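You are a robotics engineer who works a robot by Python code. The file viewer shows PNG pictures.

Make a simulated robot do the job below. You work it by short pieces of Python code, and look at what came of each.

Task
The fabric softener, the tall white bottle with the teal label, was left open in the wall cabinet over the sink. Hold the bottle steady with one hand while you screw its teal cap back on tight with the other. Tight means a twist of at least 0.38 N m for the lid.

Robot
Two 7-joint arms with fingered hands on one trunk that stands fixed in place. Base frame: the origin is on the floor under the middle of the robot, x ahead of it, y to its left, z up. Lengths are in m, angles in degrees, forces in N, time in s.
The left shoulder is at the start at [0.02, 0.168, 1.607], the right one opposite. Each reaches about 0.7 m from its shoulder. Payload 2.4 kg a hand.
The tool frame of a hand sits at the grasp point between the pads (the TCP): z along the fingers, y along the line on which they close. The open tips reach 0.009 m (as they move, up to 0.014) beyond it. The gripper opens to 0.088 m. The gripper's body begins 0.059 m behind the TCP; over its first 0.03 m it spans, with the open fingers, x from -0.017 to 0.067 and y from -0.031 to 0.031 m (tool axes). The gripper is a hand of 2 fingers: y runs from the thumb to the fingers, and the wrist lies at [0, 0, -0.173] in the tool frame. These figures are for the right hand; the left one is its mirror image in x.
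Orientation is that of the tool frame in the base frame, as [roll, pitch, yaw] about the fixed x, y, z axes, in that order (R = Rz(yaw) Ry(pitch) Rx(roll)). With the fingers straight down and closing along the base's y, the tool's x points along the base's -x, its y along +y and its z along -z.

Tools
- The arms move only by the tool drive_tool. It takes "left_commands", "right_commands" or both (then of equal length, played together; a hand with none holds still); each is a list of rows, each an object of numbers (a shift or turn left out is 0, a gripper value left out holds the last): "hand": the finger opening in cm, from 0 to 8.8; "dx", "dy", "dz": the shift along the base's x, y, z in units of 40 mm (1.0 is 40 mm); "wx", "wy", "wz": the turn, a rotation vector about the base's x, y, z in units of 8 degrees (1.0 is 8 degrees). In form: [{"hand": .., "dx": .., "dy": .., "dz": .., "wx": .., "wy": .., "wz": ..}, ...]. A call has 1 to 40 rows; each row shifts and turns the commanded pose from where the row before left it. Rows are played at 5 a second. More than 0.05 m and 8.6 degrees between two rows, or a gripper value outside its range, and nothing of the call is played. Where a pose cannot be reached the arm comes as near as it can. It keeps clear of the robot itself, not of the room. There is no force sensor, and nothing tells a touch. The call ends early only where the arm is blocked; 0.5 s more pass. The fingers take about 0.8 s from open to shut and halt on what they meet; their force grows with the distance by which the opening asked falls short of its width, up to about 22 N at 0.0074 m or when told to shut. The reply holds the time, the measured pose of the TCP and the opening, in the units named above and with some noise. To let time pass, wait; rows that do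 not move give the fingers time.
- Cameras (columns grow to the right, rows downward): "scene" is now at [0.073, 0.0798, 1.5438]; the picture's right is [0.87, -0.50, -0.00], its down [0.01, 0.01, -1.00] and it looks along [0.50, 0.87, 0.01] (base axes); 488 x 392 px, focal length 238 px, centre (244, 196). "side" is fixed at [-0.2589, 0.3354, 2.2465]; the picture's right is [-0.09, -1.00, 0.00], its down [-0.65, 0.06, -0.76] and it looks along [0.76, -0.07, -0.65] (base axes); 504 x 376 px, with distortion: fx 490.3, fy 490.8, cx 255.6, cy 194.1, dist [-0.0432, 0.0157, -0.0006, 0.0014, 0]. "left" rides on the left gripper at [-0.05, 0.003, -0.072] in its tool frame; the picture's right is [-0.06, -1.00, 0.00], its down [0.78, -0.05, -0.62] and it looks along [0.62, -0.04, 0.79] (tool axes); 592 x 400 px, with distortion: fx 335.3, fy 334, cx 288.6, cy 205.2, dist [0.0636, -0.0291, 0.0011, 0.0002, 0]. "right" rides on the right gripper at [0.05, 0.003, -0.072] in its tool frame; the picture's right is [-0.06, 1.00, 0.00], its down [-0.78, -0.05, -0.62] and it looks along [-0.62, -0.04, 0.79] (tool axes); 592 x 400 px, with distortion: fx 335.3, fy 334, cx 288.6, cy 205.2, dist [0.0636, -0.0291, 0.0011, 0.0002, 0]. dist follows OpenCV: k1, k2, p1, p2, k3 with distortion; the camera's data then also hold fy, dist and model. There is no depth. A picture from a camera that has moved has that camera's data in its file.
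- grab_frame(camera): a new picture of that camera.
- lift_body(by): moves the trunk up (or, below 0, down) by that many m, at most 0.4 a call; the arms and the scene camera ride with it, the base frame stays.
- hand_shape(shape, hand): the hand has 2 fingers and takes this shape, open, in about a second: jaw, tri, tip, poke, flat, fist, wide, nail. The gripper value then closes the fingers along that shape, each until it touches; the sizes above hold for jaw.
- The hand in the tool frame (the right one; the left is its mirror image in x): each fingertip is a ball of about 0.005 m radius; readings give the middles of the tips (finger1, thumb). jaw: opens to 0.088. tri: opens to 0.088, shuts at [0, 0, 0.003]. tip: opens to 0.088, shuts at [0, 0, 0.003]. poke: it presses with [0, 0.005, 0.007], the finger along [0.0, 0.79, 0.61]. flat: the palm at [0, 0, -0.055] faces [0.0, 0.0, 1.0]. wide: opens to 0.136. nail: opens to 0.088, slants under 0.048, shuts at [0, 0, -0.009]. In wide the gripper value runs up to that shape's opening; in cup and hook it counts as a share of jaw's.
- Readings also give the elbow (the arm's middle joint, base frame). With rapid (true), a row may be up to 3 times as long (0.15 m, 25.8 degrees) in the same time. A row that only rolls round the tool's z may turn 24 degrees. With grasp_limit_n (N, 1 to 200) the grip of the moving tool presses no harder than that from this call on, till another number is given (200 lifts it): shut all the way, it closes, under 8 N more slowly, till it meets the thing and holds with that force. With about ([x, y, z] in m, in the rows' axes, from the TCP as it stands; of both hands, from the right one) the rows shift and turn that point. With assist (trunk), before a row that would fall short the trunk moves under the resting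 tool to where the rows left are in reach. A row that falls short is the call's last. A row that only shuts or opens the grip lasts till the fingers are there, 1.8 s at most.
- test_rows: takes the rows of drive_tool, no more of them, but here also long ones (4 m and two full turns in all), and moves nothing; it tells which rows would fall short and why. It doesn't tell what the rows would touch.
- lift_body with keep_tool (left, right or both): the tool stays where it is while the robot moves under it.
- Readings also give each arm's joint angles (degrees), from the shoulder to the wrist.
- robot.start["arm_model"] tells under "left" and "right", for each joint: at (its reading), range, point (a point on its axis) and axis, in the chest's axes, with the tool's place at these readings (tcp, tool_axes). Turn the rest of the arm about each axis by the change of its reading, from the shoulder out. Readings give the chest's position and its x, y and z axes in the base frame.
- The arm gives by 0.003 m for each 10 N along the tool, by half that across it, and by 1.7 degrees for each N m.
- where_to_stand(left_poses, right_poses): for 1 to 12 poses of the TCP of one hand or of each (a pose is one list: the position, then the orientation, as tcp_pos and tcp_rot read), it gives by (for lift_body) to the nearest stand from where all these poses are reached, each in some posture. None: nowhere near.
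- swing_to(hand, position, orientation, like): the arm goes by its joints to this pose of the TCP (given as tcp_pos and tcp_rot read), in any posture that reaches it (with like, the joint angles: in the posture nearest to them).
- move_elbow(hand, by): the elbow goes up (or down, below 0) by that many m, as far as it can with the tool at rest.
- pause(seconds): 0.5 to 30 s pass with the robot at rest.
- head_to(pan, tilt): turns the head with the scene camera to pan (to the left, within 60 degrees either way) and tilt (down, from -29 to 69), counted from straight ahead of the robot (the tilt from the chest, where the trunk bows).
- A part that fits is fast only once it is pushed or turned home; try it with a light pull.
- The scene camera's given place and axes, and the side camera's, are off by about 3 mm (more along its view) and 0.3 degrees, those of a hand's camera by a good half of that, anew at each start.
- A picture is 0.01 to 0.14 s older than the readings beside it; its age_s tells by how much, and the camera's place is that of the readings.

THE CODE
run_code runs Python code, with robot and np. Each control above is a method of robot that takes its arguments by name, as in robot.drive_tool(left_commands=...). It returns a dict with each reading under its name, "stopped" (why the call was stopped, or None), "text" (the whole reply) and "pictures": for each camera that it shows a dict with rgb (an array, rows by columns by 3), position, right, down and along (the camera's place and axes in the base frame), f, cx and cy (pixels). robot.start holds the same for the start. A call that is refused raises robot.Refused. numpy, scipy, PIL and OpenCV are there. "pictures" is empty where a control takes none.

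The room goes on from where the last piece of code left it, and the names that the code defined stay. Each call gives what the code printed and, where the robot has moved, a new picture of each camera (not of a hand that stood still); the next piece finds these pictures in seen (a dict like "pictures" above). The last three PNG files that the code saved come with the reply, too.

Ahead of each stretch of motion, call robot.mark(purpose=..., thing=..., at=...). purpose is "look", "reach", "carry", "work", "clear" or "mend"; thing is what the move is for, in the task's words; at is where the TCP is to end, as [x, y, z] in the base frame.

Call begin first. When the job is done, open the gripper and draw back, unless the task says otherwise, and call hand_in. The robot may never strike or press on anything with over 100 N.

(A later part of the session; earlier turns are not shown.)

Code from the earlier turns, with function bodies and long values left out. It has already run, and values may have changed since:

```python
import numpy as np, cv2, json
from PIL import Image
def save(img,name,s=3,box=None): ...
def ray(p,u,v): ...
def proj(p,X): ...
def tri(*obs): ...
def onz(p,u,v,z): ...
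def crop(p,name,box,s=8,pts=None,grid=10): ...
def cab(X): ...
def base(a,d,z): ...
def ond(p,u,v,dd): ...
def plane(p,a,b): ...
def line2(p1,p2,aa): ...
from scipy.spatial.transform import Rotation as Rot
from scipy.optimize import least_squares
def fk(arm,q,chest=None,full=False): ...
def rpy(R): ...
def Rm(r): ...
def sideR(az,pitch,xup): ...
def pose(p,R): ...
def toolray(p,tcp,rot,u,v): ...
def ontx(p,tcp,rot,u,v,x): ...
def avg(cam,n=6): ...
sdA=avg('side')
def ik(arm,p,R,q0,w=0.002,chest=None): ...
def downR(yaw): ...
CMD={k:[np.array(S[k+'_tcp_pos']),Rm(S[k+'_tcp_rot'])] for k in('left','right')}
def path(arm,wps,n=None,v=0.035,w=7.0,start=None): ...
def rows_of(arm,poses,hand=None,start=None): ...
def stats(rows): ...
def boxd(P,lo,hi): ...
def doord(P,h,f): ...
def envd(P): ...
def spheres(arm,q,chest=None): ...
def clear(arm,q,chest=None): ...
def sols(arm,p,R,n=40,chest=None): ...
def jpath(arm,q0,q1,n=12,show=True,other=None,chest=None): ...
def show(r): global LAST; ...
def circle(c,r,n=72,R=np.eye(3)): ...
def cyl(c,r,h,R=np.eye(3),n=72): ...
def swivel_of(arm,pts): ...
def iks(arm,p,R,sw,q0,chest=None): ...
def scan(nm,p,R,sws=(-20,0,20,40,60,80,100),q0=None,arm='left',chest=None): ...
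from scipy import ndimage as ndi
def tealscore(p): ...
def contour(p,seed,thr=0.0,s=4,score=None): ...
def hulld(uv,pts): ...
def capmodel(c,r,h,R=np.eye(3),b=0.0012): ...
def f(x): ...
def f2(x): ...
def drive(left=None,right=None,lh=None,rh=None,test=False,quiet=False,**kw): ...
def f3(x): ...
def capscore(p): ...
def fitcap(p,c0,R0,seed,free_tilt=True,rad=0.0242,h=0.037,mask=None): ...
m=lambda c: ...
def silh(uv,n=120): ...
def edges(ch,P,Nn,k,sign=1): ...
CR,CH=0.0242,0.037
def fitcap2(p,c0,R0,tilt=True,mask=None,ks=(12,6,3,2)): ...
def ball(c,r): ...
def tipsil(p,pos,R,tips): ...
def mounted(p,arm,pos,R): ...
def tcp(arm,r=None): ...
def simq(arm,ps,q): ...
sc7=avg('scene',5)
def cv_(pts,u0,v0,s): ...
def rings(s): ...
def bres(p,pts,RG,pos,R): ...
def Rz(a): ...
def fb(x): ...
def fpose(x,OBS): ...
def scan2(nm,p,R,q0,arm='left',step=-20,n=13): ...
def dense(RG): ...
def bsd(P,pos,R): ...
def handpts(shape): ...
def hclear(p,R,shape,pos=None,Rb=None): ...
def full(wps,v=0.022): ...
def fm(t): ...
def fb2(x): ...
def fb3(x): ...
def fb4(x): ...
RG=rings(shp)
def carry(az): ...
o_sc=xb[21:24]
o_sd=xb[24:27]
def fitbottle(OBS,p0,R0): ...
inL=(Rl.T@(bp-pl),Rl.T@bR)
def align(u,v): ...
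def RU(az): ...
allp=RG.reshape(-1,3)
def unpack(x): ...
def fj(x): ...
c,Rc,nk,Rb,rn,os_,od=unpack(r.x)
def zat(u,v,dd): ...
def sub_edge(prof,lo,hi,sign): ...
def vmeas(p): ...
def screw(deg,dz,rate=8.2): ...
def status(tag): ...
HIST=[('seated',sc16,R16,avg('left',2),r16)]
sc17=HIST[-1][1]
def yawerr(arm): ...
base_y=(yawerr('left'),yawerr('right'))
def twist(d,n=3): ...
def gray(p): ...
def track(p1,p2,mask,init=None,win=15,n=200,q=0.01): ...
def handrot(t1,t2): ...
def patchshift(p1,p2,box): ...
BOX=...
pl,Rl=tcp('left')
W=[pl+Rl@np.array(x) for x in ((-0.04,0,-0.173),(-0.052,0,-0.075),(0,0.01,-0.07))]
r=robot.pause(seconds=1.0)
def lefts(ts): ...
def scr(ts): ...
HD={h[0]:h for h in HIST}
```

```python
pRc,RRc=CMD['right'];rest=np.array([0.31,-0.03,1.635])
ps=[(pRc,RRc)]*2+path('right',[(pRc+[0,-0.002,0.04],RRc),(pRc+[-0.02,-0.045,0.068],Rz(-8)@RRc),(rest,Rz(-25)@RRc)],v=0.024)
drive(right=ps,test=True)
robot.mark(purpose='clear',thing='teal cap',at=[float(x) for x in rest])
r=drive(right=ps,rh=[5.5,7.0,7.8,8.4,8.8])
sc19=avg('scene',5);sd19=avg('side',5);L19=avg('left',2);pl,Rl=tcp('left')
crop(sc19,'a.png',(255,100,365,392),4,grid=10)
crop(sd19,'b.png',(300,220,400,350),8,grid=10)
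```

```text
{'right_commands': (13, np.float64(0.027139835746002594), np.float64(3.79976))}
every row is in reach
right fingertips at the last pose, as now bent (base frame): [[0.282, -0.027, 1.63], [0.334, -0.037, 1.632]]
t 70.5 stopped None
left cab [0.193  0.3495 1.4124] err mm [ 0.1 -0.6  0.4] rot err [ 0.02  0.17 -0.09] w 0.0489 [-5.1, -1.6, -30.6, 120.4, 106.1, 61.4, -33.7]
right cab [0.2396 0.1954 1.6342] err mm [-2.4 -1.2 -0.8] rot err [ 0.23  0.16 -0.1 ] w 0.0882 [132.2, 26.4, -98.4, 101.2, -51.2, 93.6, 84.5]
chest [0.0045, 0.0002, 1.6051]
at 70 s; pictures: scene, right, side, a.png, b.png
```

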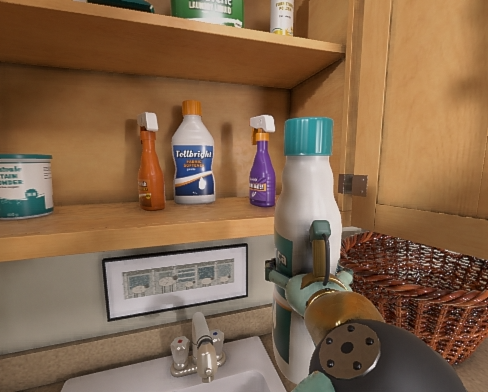

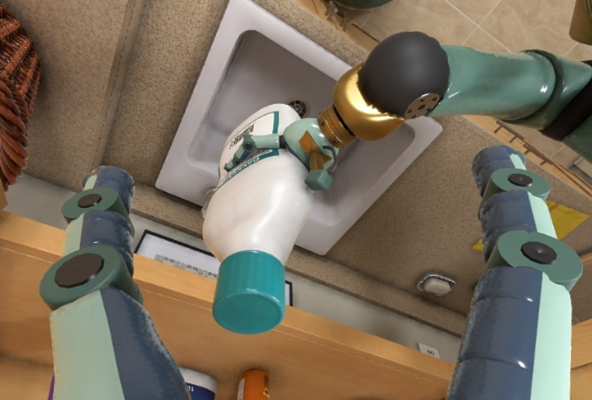

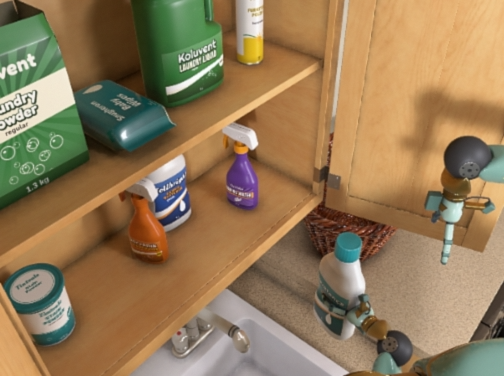

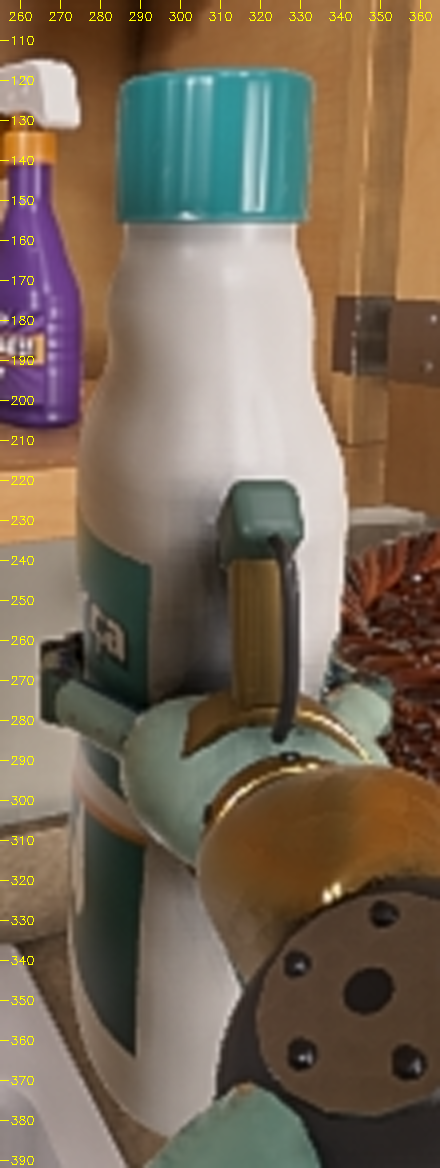

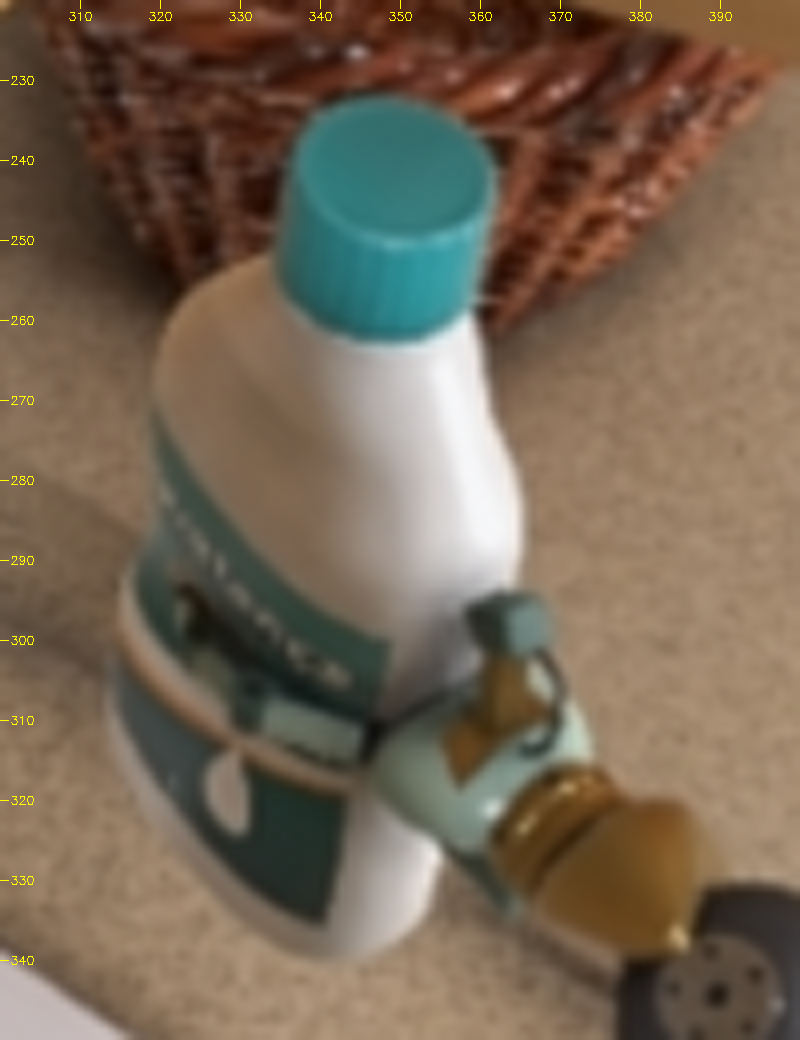

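```python
bS=cv_([(108,300),(105,370),(80,450),(76,540),(70,850),(70,950),(80,1040),(105,1095),(140,1125),(314,310),(318,375),(342,460),(347,540),(333,660)],255,100,4)
bD=cv_([(240,265),(180,305),(155,380),(150,500),(122,580),(108,690),(130,780),(200,880),(270,945),(340,963),(405,935),(438,870),(485,360),(510,455),(525,530)],300,220,8)
kS=cv_([(118,100),(117,210),(315,100),(309,210),(215,68),(215,222)],255,100,4);kD=cv_([(385,95),(320,115),(470,125),(497,180),(278,250),(320,320),(390,343),(460,318)],300,220,8)
R19=mounted(avg('right',3),'right',*tcp('right'))
kR=np.array([(213,308),(222,326),(248,334),(275,326),(285,306),(217,275),(284,275)],float)
bRr=np.array([(203,228),(208,205),(218,180),(230,135),(255,112),(280,104),(307,215),(298,237)],float)
def fk5(x):
    R=Rot.from_rotvec(np.radians(x[3:6])).as_matrix()@(Rl@inL[1]);p=x[:3]-R@[0,0,.12];M=capmodel(p+R@[0,0,x[6]],CR,CH,R,b=0.001)
    return np.r_[0.6*bres(sc19,bS,RG,p+os_,R),bres(sd19,bD,RG,p+od,R),2*hulld(proj(sc19,M+os_),kS),2*hulld(proj(sd19,M+od),kD),hulld(proj(R19,M),kR),0.4*bres(R19,bRr,RG,p,R)]
r=least_squares(fk5,np.r_[pl+Rl@(inL[0]+inL[1]@[0,0,.12]),0,0,0,0.268],x_scale=[.001]*3+[1]*3+[.001],loss='soft_l1');x=r.x
bR=Rot.from_rotvec(np.radians(x[3:6])).as_matrix()@(Rl@inL[1]);bp=x[:3]-bR@[0,0,.12];print(x[3:],np.std(r.fun),'axis',bR[:,2],'TCP in bottle',bR.T@(pl-bp))
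inL2=(Rl.T@(bp-pl),Rl.T@bR);capTop=x[6]
crop(R19,'a.png',(170,60,400,350),3,grid=20,pts=proj(R19,np.vstack([allp@bR.T+bp,capmodel(bp+bR@[0,0,x[6]],CR,CH,bR)])))
# tool pose that stands the bottle at its first place
def toolfor(pb,yaw): R=Rz(-45+yaw)@inL2[1].T;return (pb-R@inL2[0],R)
homeB=base(-0.138,0.596,1.417)
for yw in (0,-4,-8):
    p,R=toolfor(homeB,yw);print(yw,cab(p),np.degrees(np.arctan2(R[1,2],R[0,2])),R[2,2])
```

```text
[-0.9244 -1.5592 -6.5681  0.2683] 0.7973999737939856 axis [-0.0239 -0.0115  0.9996] TCP in bottle [-0.0078 -0.0017  0.1083]
0 [-0.1458  0.5943  1.5253] 140.0513724610204 -0.08628072551258933
-4 [-0.1459  0.5949  1.5253] 136.0513724610204 -0.08628072551258933
-8 [-0.146   0.5954  1.5253] 132.0513724610204 -0.08628072551258933
at 70 s; pictures: a.png
```

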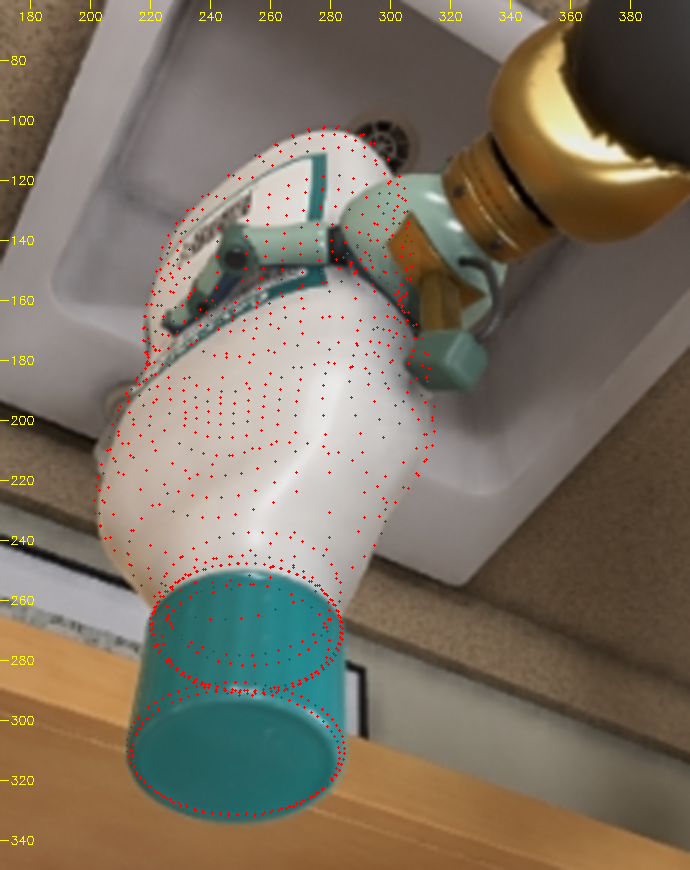

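```python
homeB=base(-0.137,0.596,1.417);pH,RHm=toolfor(homeB,-4)
def RV(az): return Rz(az-136.05)@RHm
ps=path('left',[(base(0.13,0.378,1.418),RV(42)),(base(0.045,0.415,1.462),RV(68)),(base(-0.058,0.475,1.54),RV(101)),(base(-0.118,0.55,1.545),RV(125)),(pH+base(0.002,-0.004,0.012),RV(135)),(pH+[0,0,0.005],RHm)],v=0.023,w=5.2)
Q,em=simq('left',ps,LAST['left_joint angles']);print(len(ps),em,Q[-1].round(0))
bodyp=np.vstack([allp,capmodel([0,0,capTop],CR,CH)[::4]])
for (p,R),q in list(zip(ps,Q))[::2]+[(ps[-1],Q[-1])]:
    W=(bodyp@inL2[1].T+inL2[0])@R.T+p;e=envd(W[::2]);P,ra=spheres('left',q);e2=envd(P)
    print(cab(p).round(3),'bottle: low',e['low'].min().round(3),'up',e['up'].min().round(3),'orange',e['orange'].min().round(3),'arm: low',(e2['low']-ra).min().round(3),'orange',(e2['orange']-ra).min().round(3))
drive(left=ps,test=True)
```

```text
25 5.0914912921390774e-05 [ 54.  21.  24.  55.  82. 104. -21.]
[0.188 0.352 1.412] bottle: low 0.152 up 0.285 orange 0.318 arm: low 0.179 orange 0.322
[0.156 0.367 1.414] bottle: low 0.137 up 0.271 orange 0.289 arm: low 0.17 orange 0.305
[0.119 0.383 1.421] bottle: low 0.121 up 0.254 orange 0.259 arm: low 0.162 orange 0.292
[0.086 0.397 1.436] bottle: low 0.107 up 0.234 orange 0.239 arm: low 0.141 orange 0.284
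[0.055 0.41  1.456] bottle: low 0.092 up 0.209 orange 0.221 arm: low 0.123 orange 0.253
[0.023 0.426 1.478] bottle: low 0.077 up 0.181 orange 0.205 arm: low 0.111 orange 0.224
[-0.009  0.442  1.508] bottle: low 0.062 up 0.15 orange 0.19 arm: low 0.112 orange 0.199
[-0.039  0.461  1.533] bottle: low 0.047 up 0.119 orange 0.174 arm: low 0.119 orange 0.174
[-0.067  0.483  1.541] bottle: low 0.033 up 0.094 orange 0.159 arm: low 0.118 orange 0.147
[-0.092  0.513  1.544] bottle: low 0.018 up 0.071 orange 0.141 arm: low 0.117 orange 0.119
[-0.116  0.547  1.545] bottle: low 0.019 up 0.056 orange 0.116 arm: low 0.091 orange 0.102
[-0.14   0.585  1.54 ] bottle: low 0.014 up 0.06 orange 0.089 arm: low 0.07 orange 0.053
[-0.145  0.595  1.53 ] bottle: low 0.004 up 0.07 orange 0.083 arm: low 0.064 orange 0.034
[-0.145  0.595  1.53 ] bottle: low 0.004 up 0.07 orange 0.083 arm: low 0.064 orange 0.034
{'left_commands': (25, np.float64(0.023334321619451464), np.float64(4.92904))}
every row is in reach
left fingertips at the last pose, as now bent (base frame): [[0.295, 0.503, 1.53], [0.339, 0.549, 1.529]]
at 70 s; pictures: scene, side
```

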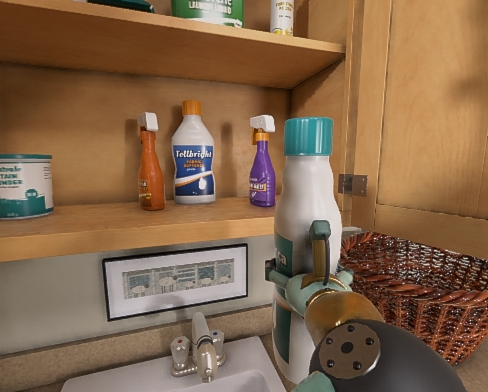

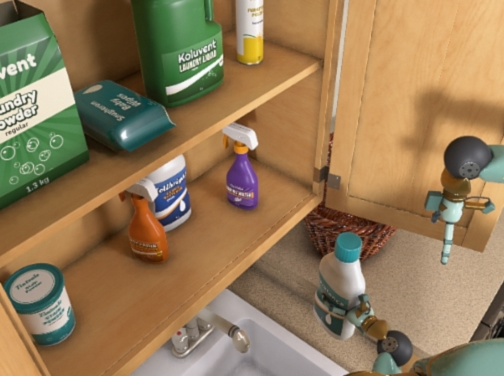

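```python
robot.mark(purpose='carry',thing='fabric softener bottle',at=[float(x) for x in pH])
r=drive(left=ps)
sc20=avg('scene',4);sd20=avg('side',5);pl,Rl=tcp('left');bp,bR=pl+Rl@inL2[0],Rl@inL2[1];print(cab(bp),bR[:,2])
crop(sd20,'a.png',(80,205,200,360),7,pts=proj(sd20,bodyp@bR.T+bp+o_sd))
crop(sc20,'b.png',(0,45,140,245),5,pts=proj(sc20,bodyp@bR.T+bp+o_sc))
```

```text
t 76.5 stopped None
left cab [-0.1453  0.5949  1.5294] err mm [-0.3  0.3 -0.9] rot err [ 0.31  0.09 -0.32] w 0.0486 [52.6, 19.7, 24.9, 58.6, 80.6, 102.7, -22.9]
right cab [0.2397 0.1957 1.633 ] err mm [-2.1 -1.1 -2. ] rot err [ 0.14  0.18 -0.1 ] w 0.0882 [132.3, 26.7, -98.3, 101.7, -51.0, 93.6, 84.7]
chest [0.0052, 0.0029, 1.605]
[-0.1379  0.5963  1.421 ] [ 0.0016 -0.0054  1.    ]
at 76 s; pictures: scene, left, side, a.png, b.png
```

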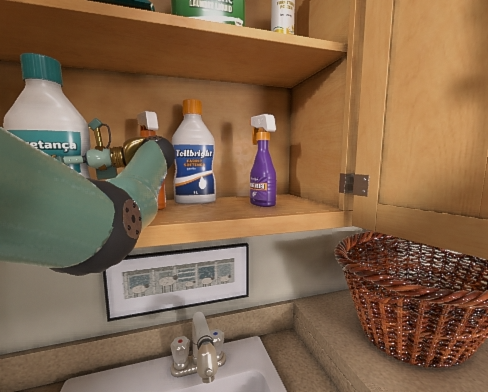

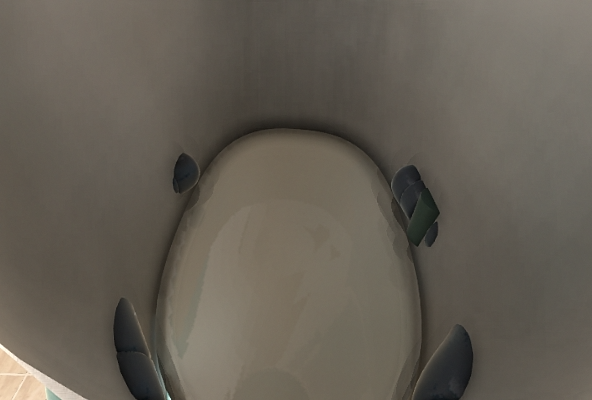

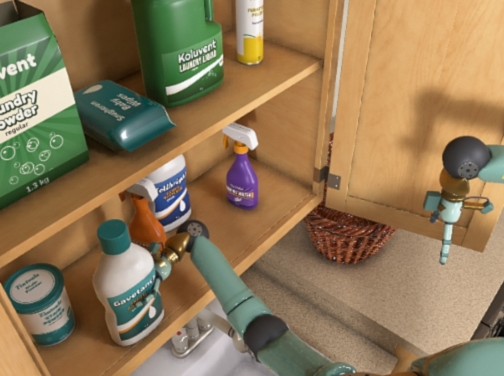

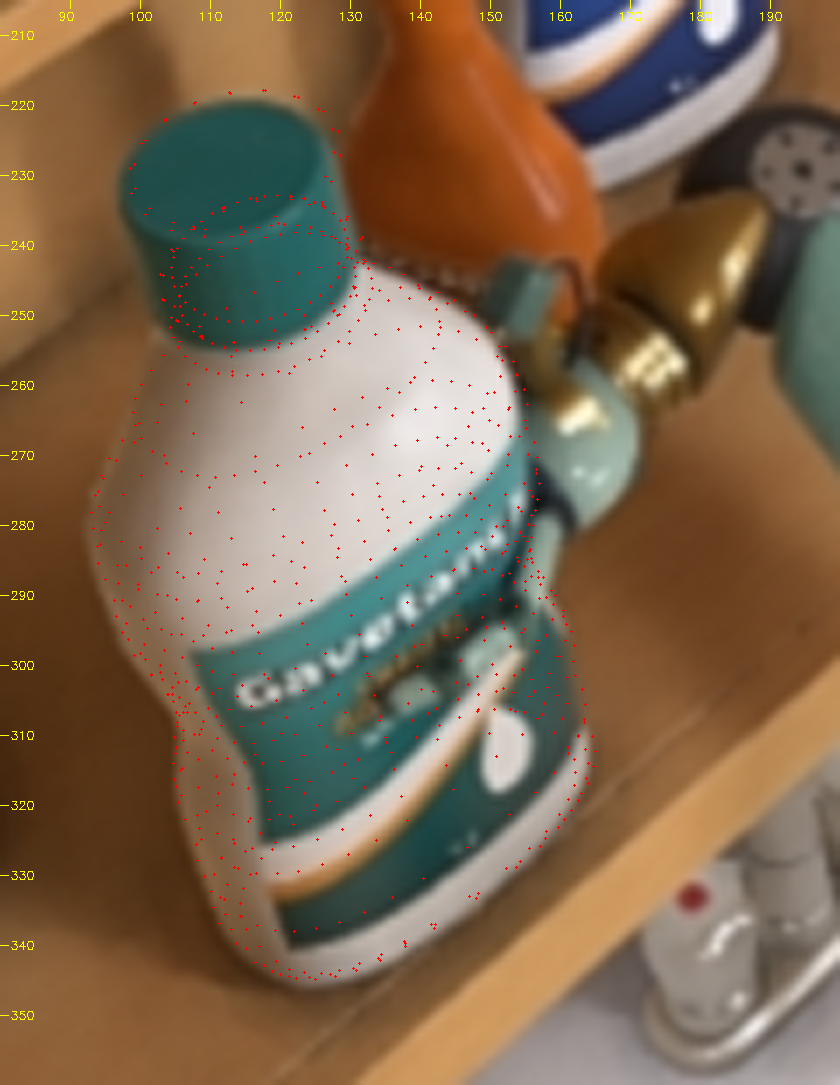

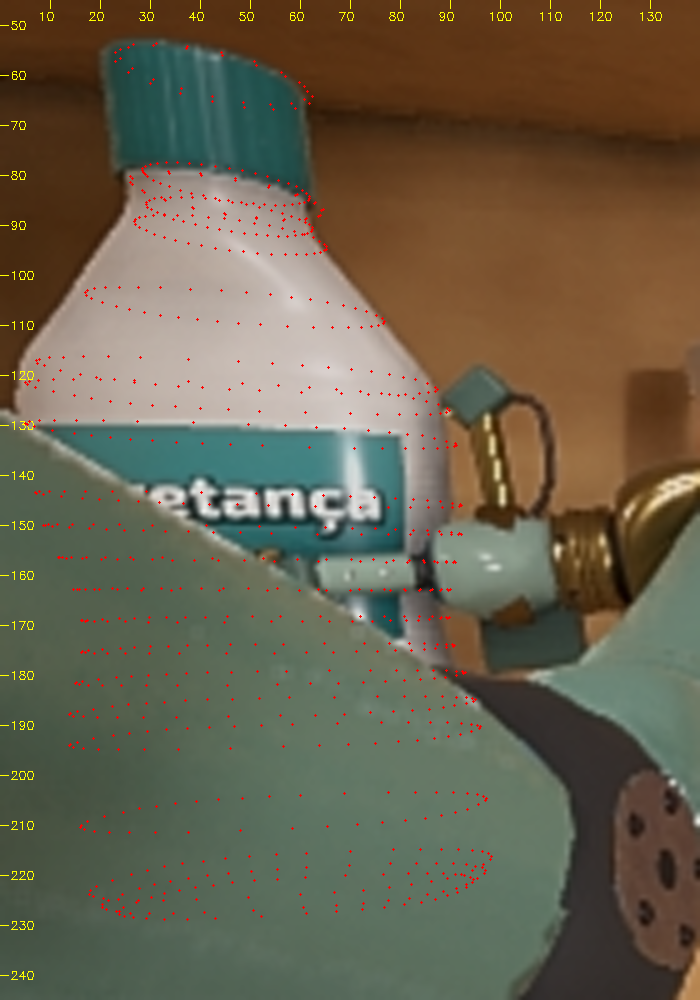

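```python
p0,R0=CMD['left']
r=drive(left=path('left',[(p0+[0,0,-0.0078],R0)],n=4))
sc21=avg('scene',3)
print('label top rows',[round(sub_edge(p['rgb'][:,55,0].astype(float),122,142,-1),2) for p in(sc7,sc20,sc21)],[p['position'][2] for p in(sc7,sc20,sc21)])
p0,R0=CMD['left']
out=path('left',[(p0-0.03*R0[:,2]+base(0,-0.002,0),RV(133)),(base(-0.084,0.588,1.526),RV(126)),(base(-0.048,0.555,1.525),RV(104)),(base(-0.025,0.50,1.49),RV(75)),(base(-0.005,0.455,1.44),RV(55))],v=0.022,w=6)
bp=p0+R0@inL2[0];bR=R0@inL2[1]
print([hclear(p,R,'jaw',bp,bR)[0] for p,R in out])
Q,em=simq('left',out,LAST['left_joint angles']);print(em,Q[-1].round(0))
print([(round(float((envd(spheres('left',q)[0])['orange']-spheres('left',q)[1]).min()),3),round(float((envd(spheres('left',q)[0])['low']-spheres('left',q)[1]).min()),3)) for q in Q])
drive(left=out,test=True)
```

```text
t 77.6 stopped None
left cab [-0.144   0.5944  1.5235] err mm [ 0.3 -1.   1. ] rot err [ 0.18 -0.06 -0.11] w 0.0486 [52.2, 19.5, 25.2, 58.0, 80.8, 102.8, -21.8]
right cab [0.2396 0.1956 1.6331] err mm [-2.3 -1.1 -1.9] rot err [ 0.23  0.16 -0.1 ] w 0.0882 [132.3, 26.6, -98.3, 101.6, -51.1, 93.5, 84.7]
chest [0.0057, 0.0031, 1.6058]
label top rows [np.float64(135.56), np.float64(131.03), np.float64(134.82)] [np.float64(1.5306), np.float64(1.5291), np.float64(1.5292000000000001)]
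[-0.0043, 0.0044, 0.0126, 0.018, 0.0248, 0.0328, 0.0418, 0.0516, 0.0587, 0.0663, 0.0744, 0.0799, 0.0856, 0.0926, 0.1007, 0.1101, 0.1159, 0.118]
3.0394550893417334e-05 [-11.  -0.   4. 135. 119.  62. -44.]
[(0.035, 0.058), (0.04, 0.059), (0.053, 0.061), (0.051, 0.065), (0.048, 0.07), (0.052, 0.079), (0.062, 0.084), (0.074, 0.088), (0.086, 0.091), (0.1, 0.092), (0.114, 0.085), (0.129, 0.076), (0.144, 0.07), (0.16, 0.068), (0.177, 0.068), (0.195, 0.075), (0.206, 0.081), (0.209, 0.084)]
{'left_commands': (18, np.float64(0.021222575821044906), np.float64(5.62776))}
every row is in reach
left fingertips at the last pose, as now bent (base frame): [[0.295, 0.344, 1.44], [0.346, 0.309, 1.439]]
at 78 s; pictures: scene, left, side
```

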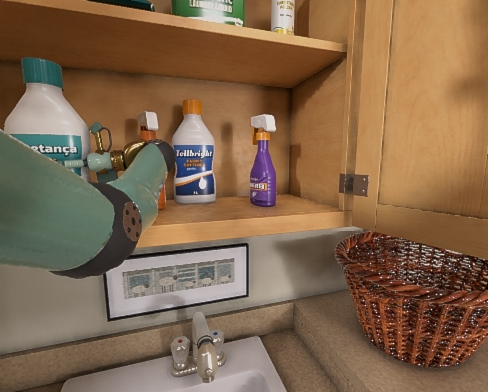

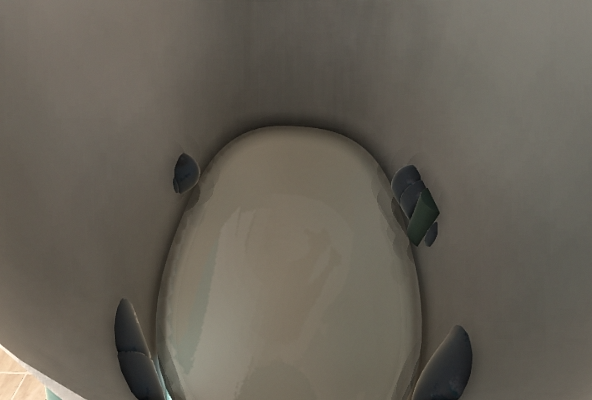

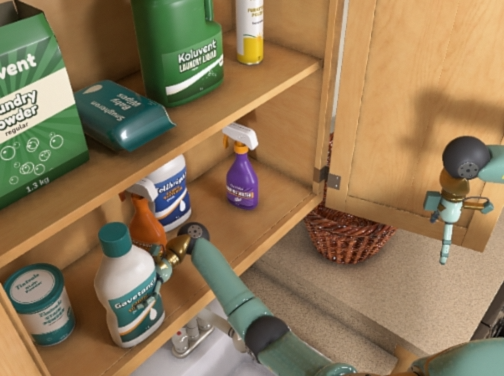

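```python
robot.mark(purpose='clear',thing='fabric softener bottle',at=[float(x) for x in out[-1][0]])
ps=[(p0,R0)]*3+out
r=drive(left=ps,lh=[5.8,7.0,8.2,8.6,8.8])
scE=avg('scene',5);sdE=avg('side',5)
Image.fromarray(np.hstack([cv2.resize(p['rgb'][130:370,0:280],None,fx=2.6,fy=2.6,interpolation=cv2.INTER_CUBIC) for p in(sdA,sdE)])).save('a.png')
Image.fromarray(np.hstack([cv2.resize(p['rgb'][40:260,0:290],None,fx=2.6,fy=2.6,interpolation=cv2.INTER_CUBIC) for p in(sc7,scE)])).save('b.png')
crop(scE,'c.png',(0,45,230,245),5,grid=0)
```

```text
t 84.3 stopped None
left cab [-0.0036  0.4539  1.4382] err mm [ 0.2 -1.8 -1.8] rot err [0.08 0.09 0.12] w 0.0873 [-10.8, -2.6, 5.3, 135.6, 119.0, 60.2, -45.6]
right cab [0.2404 0.1939 1.633 ] err mm [-2.9 -2.9 -2. ] rot err [ 0.23  0.16 -0.1 ] w 0.0882 [132.1, 26.4, -98.4, 101.0, -51.2, 93.7, 84.4]
chest [0.0037, -0.0001, 1.6072]
at 84 s; pictures: scene, left, side, a.png, b.png, c.png
```

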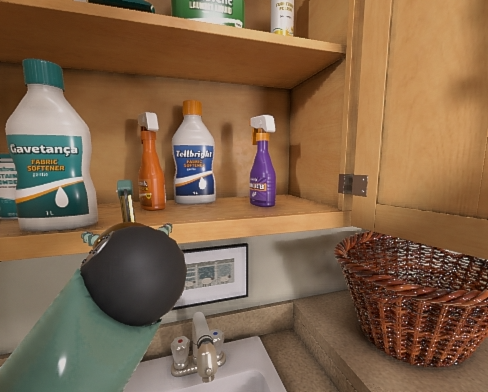

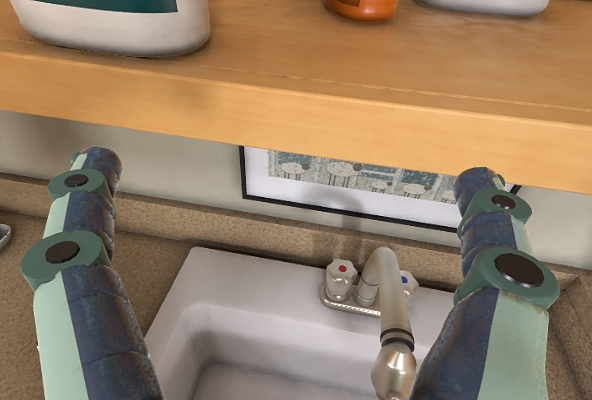

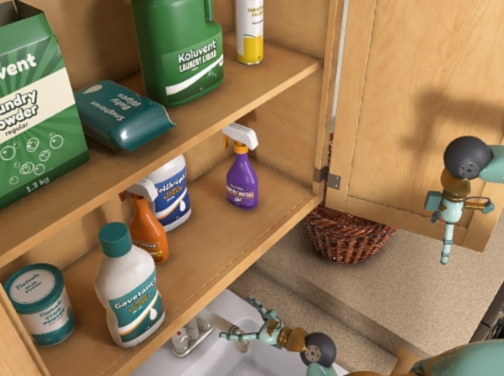

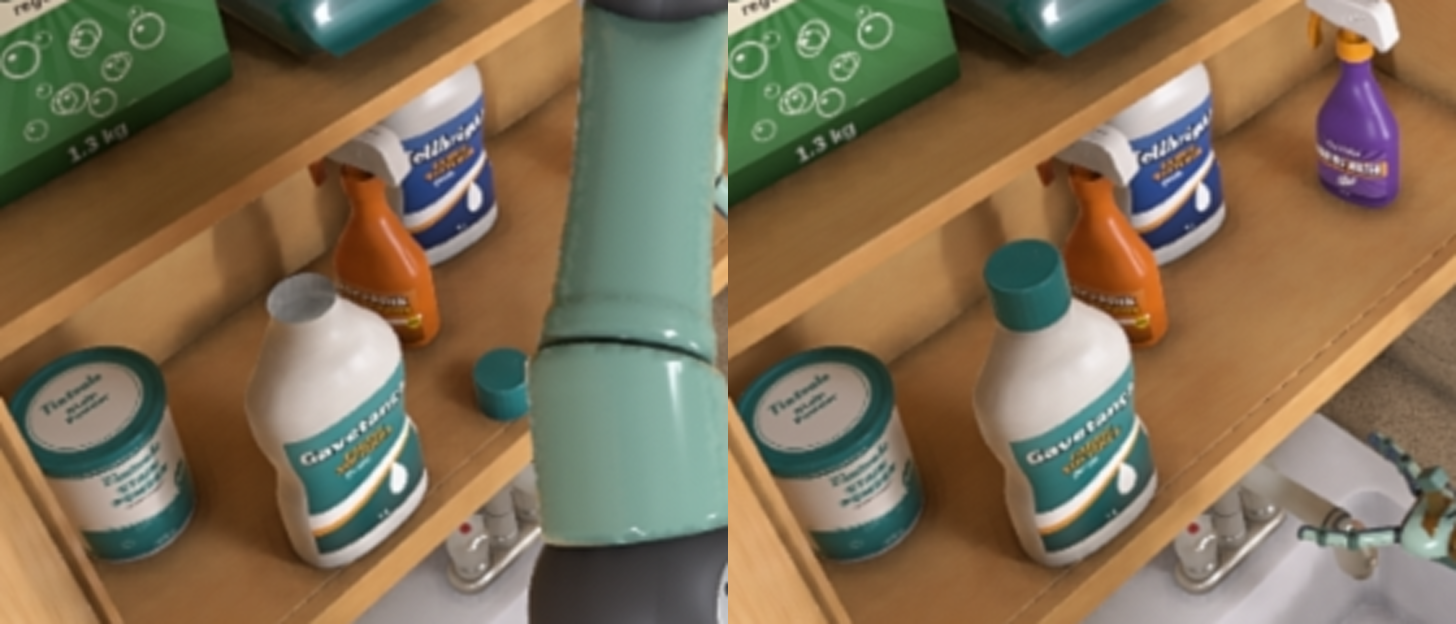

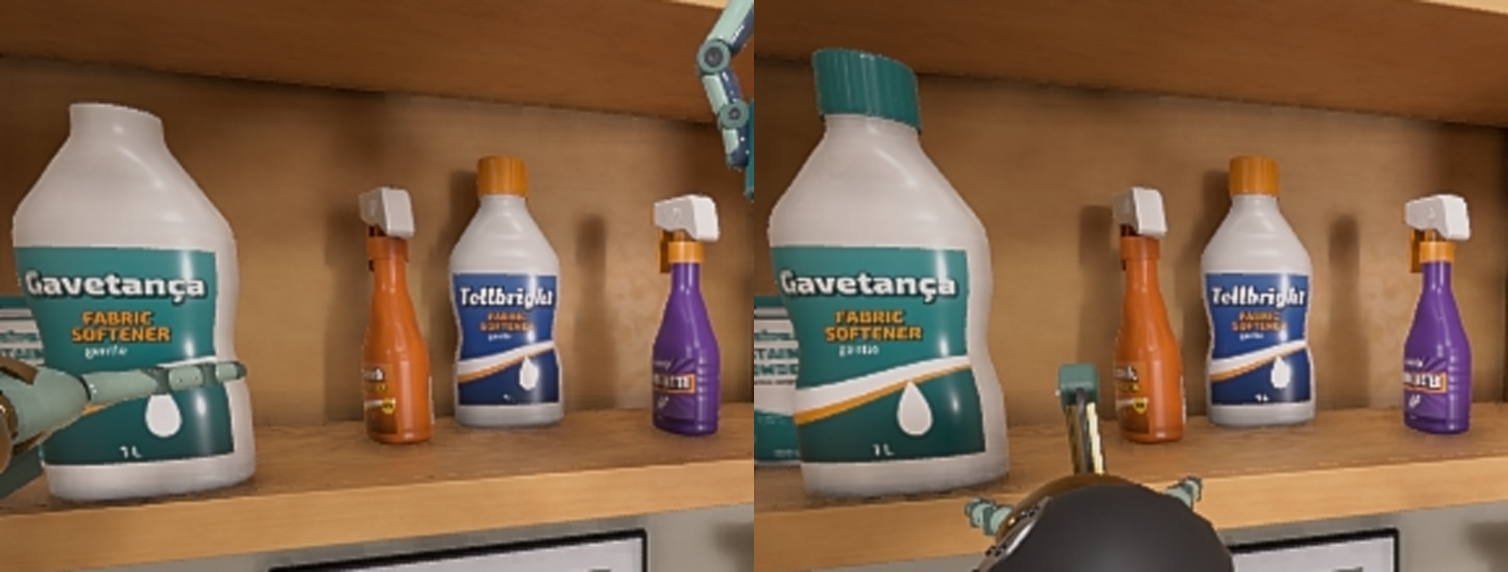

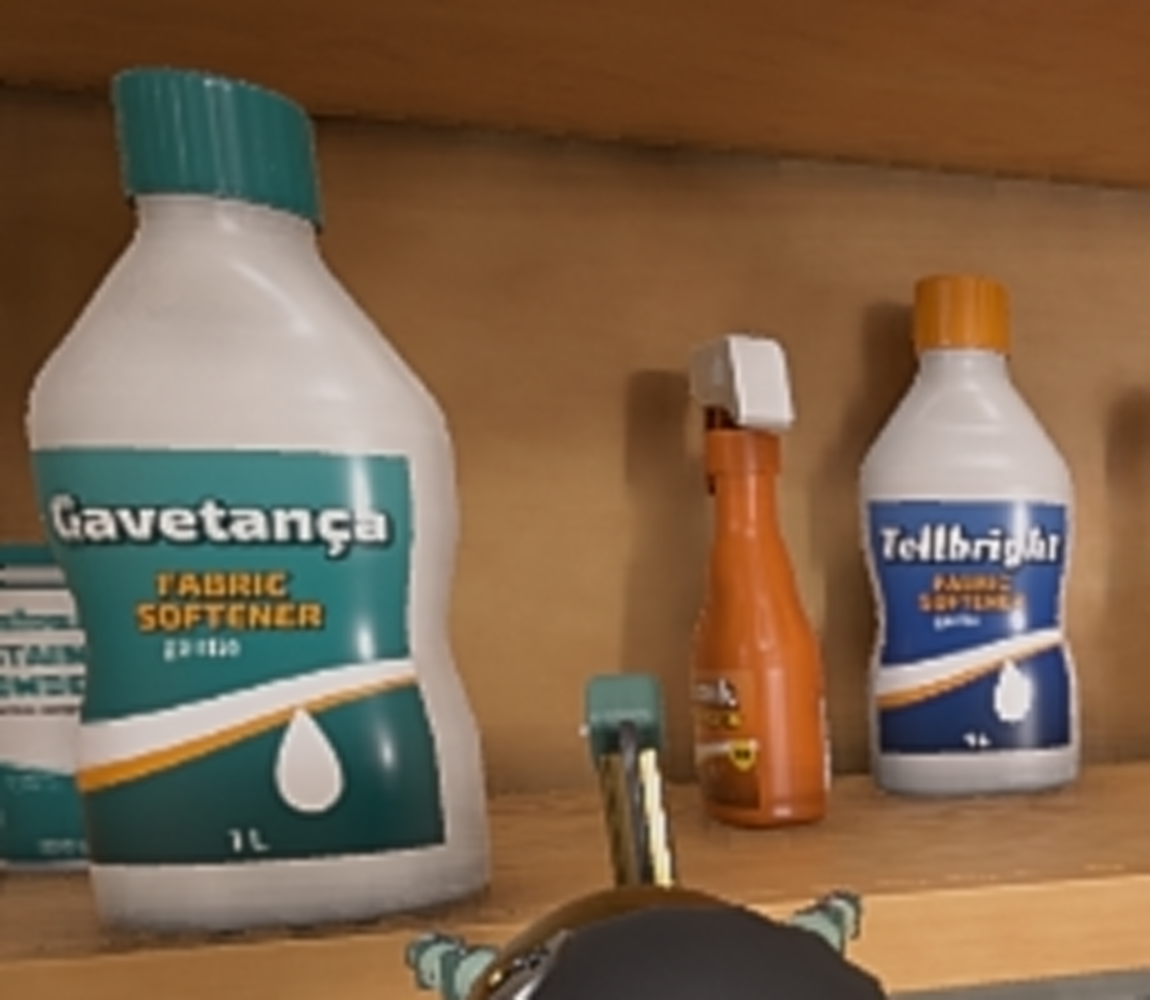

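Request:
hand_in()

```text
Handed in.
```

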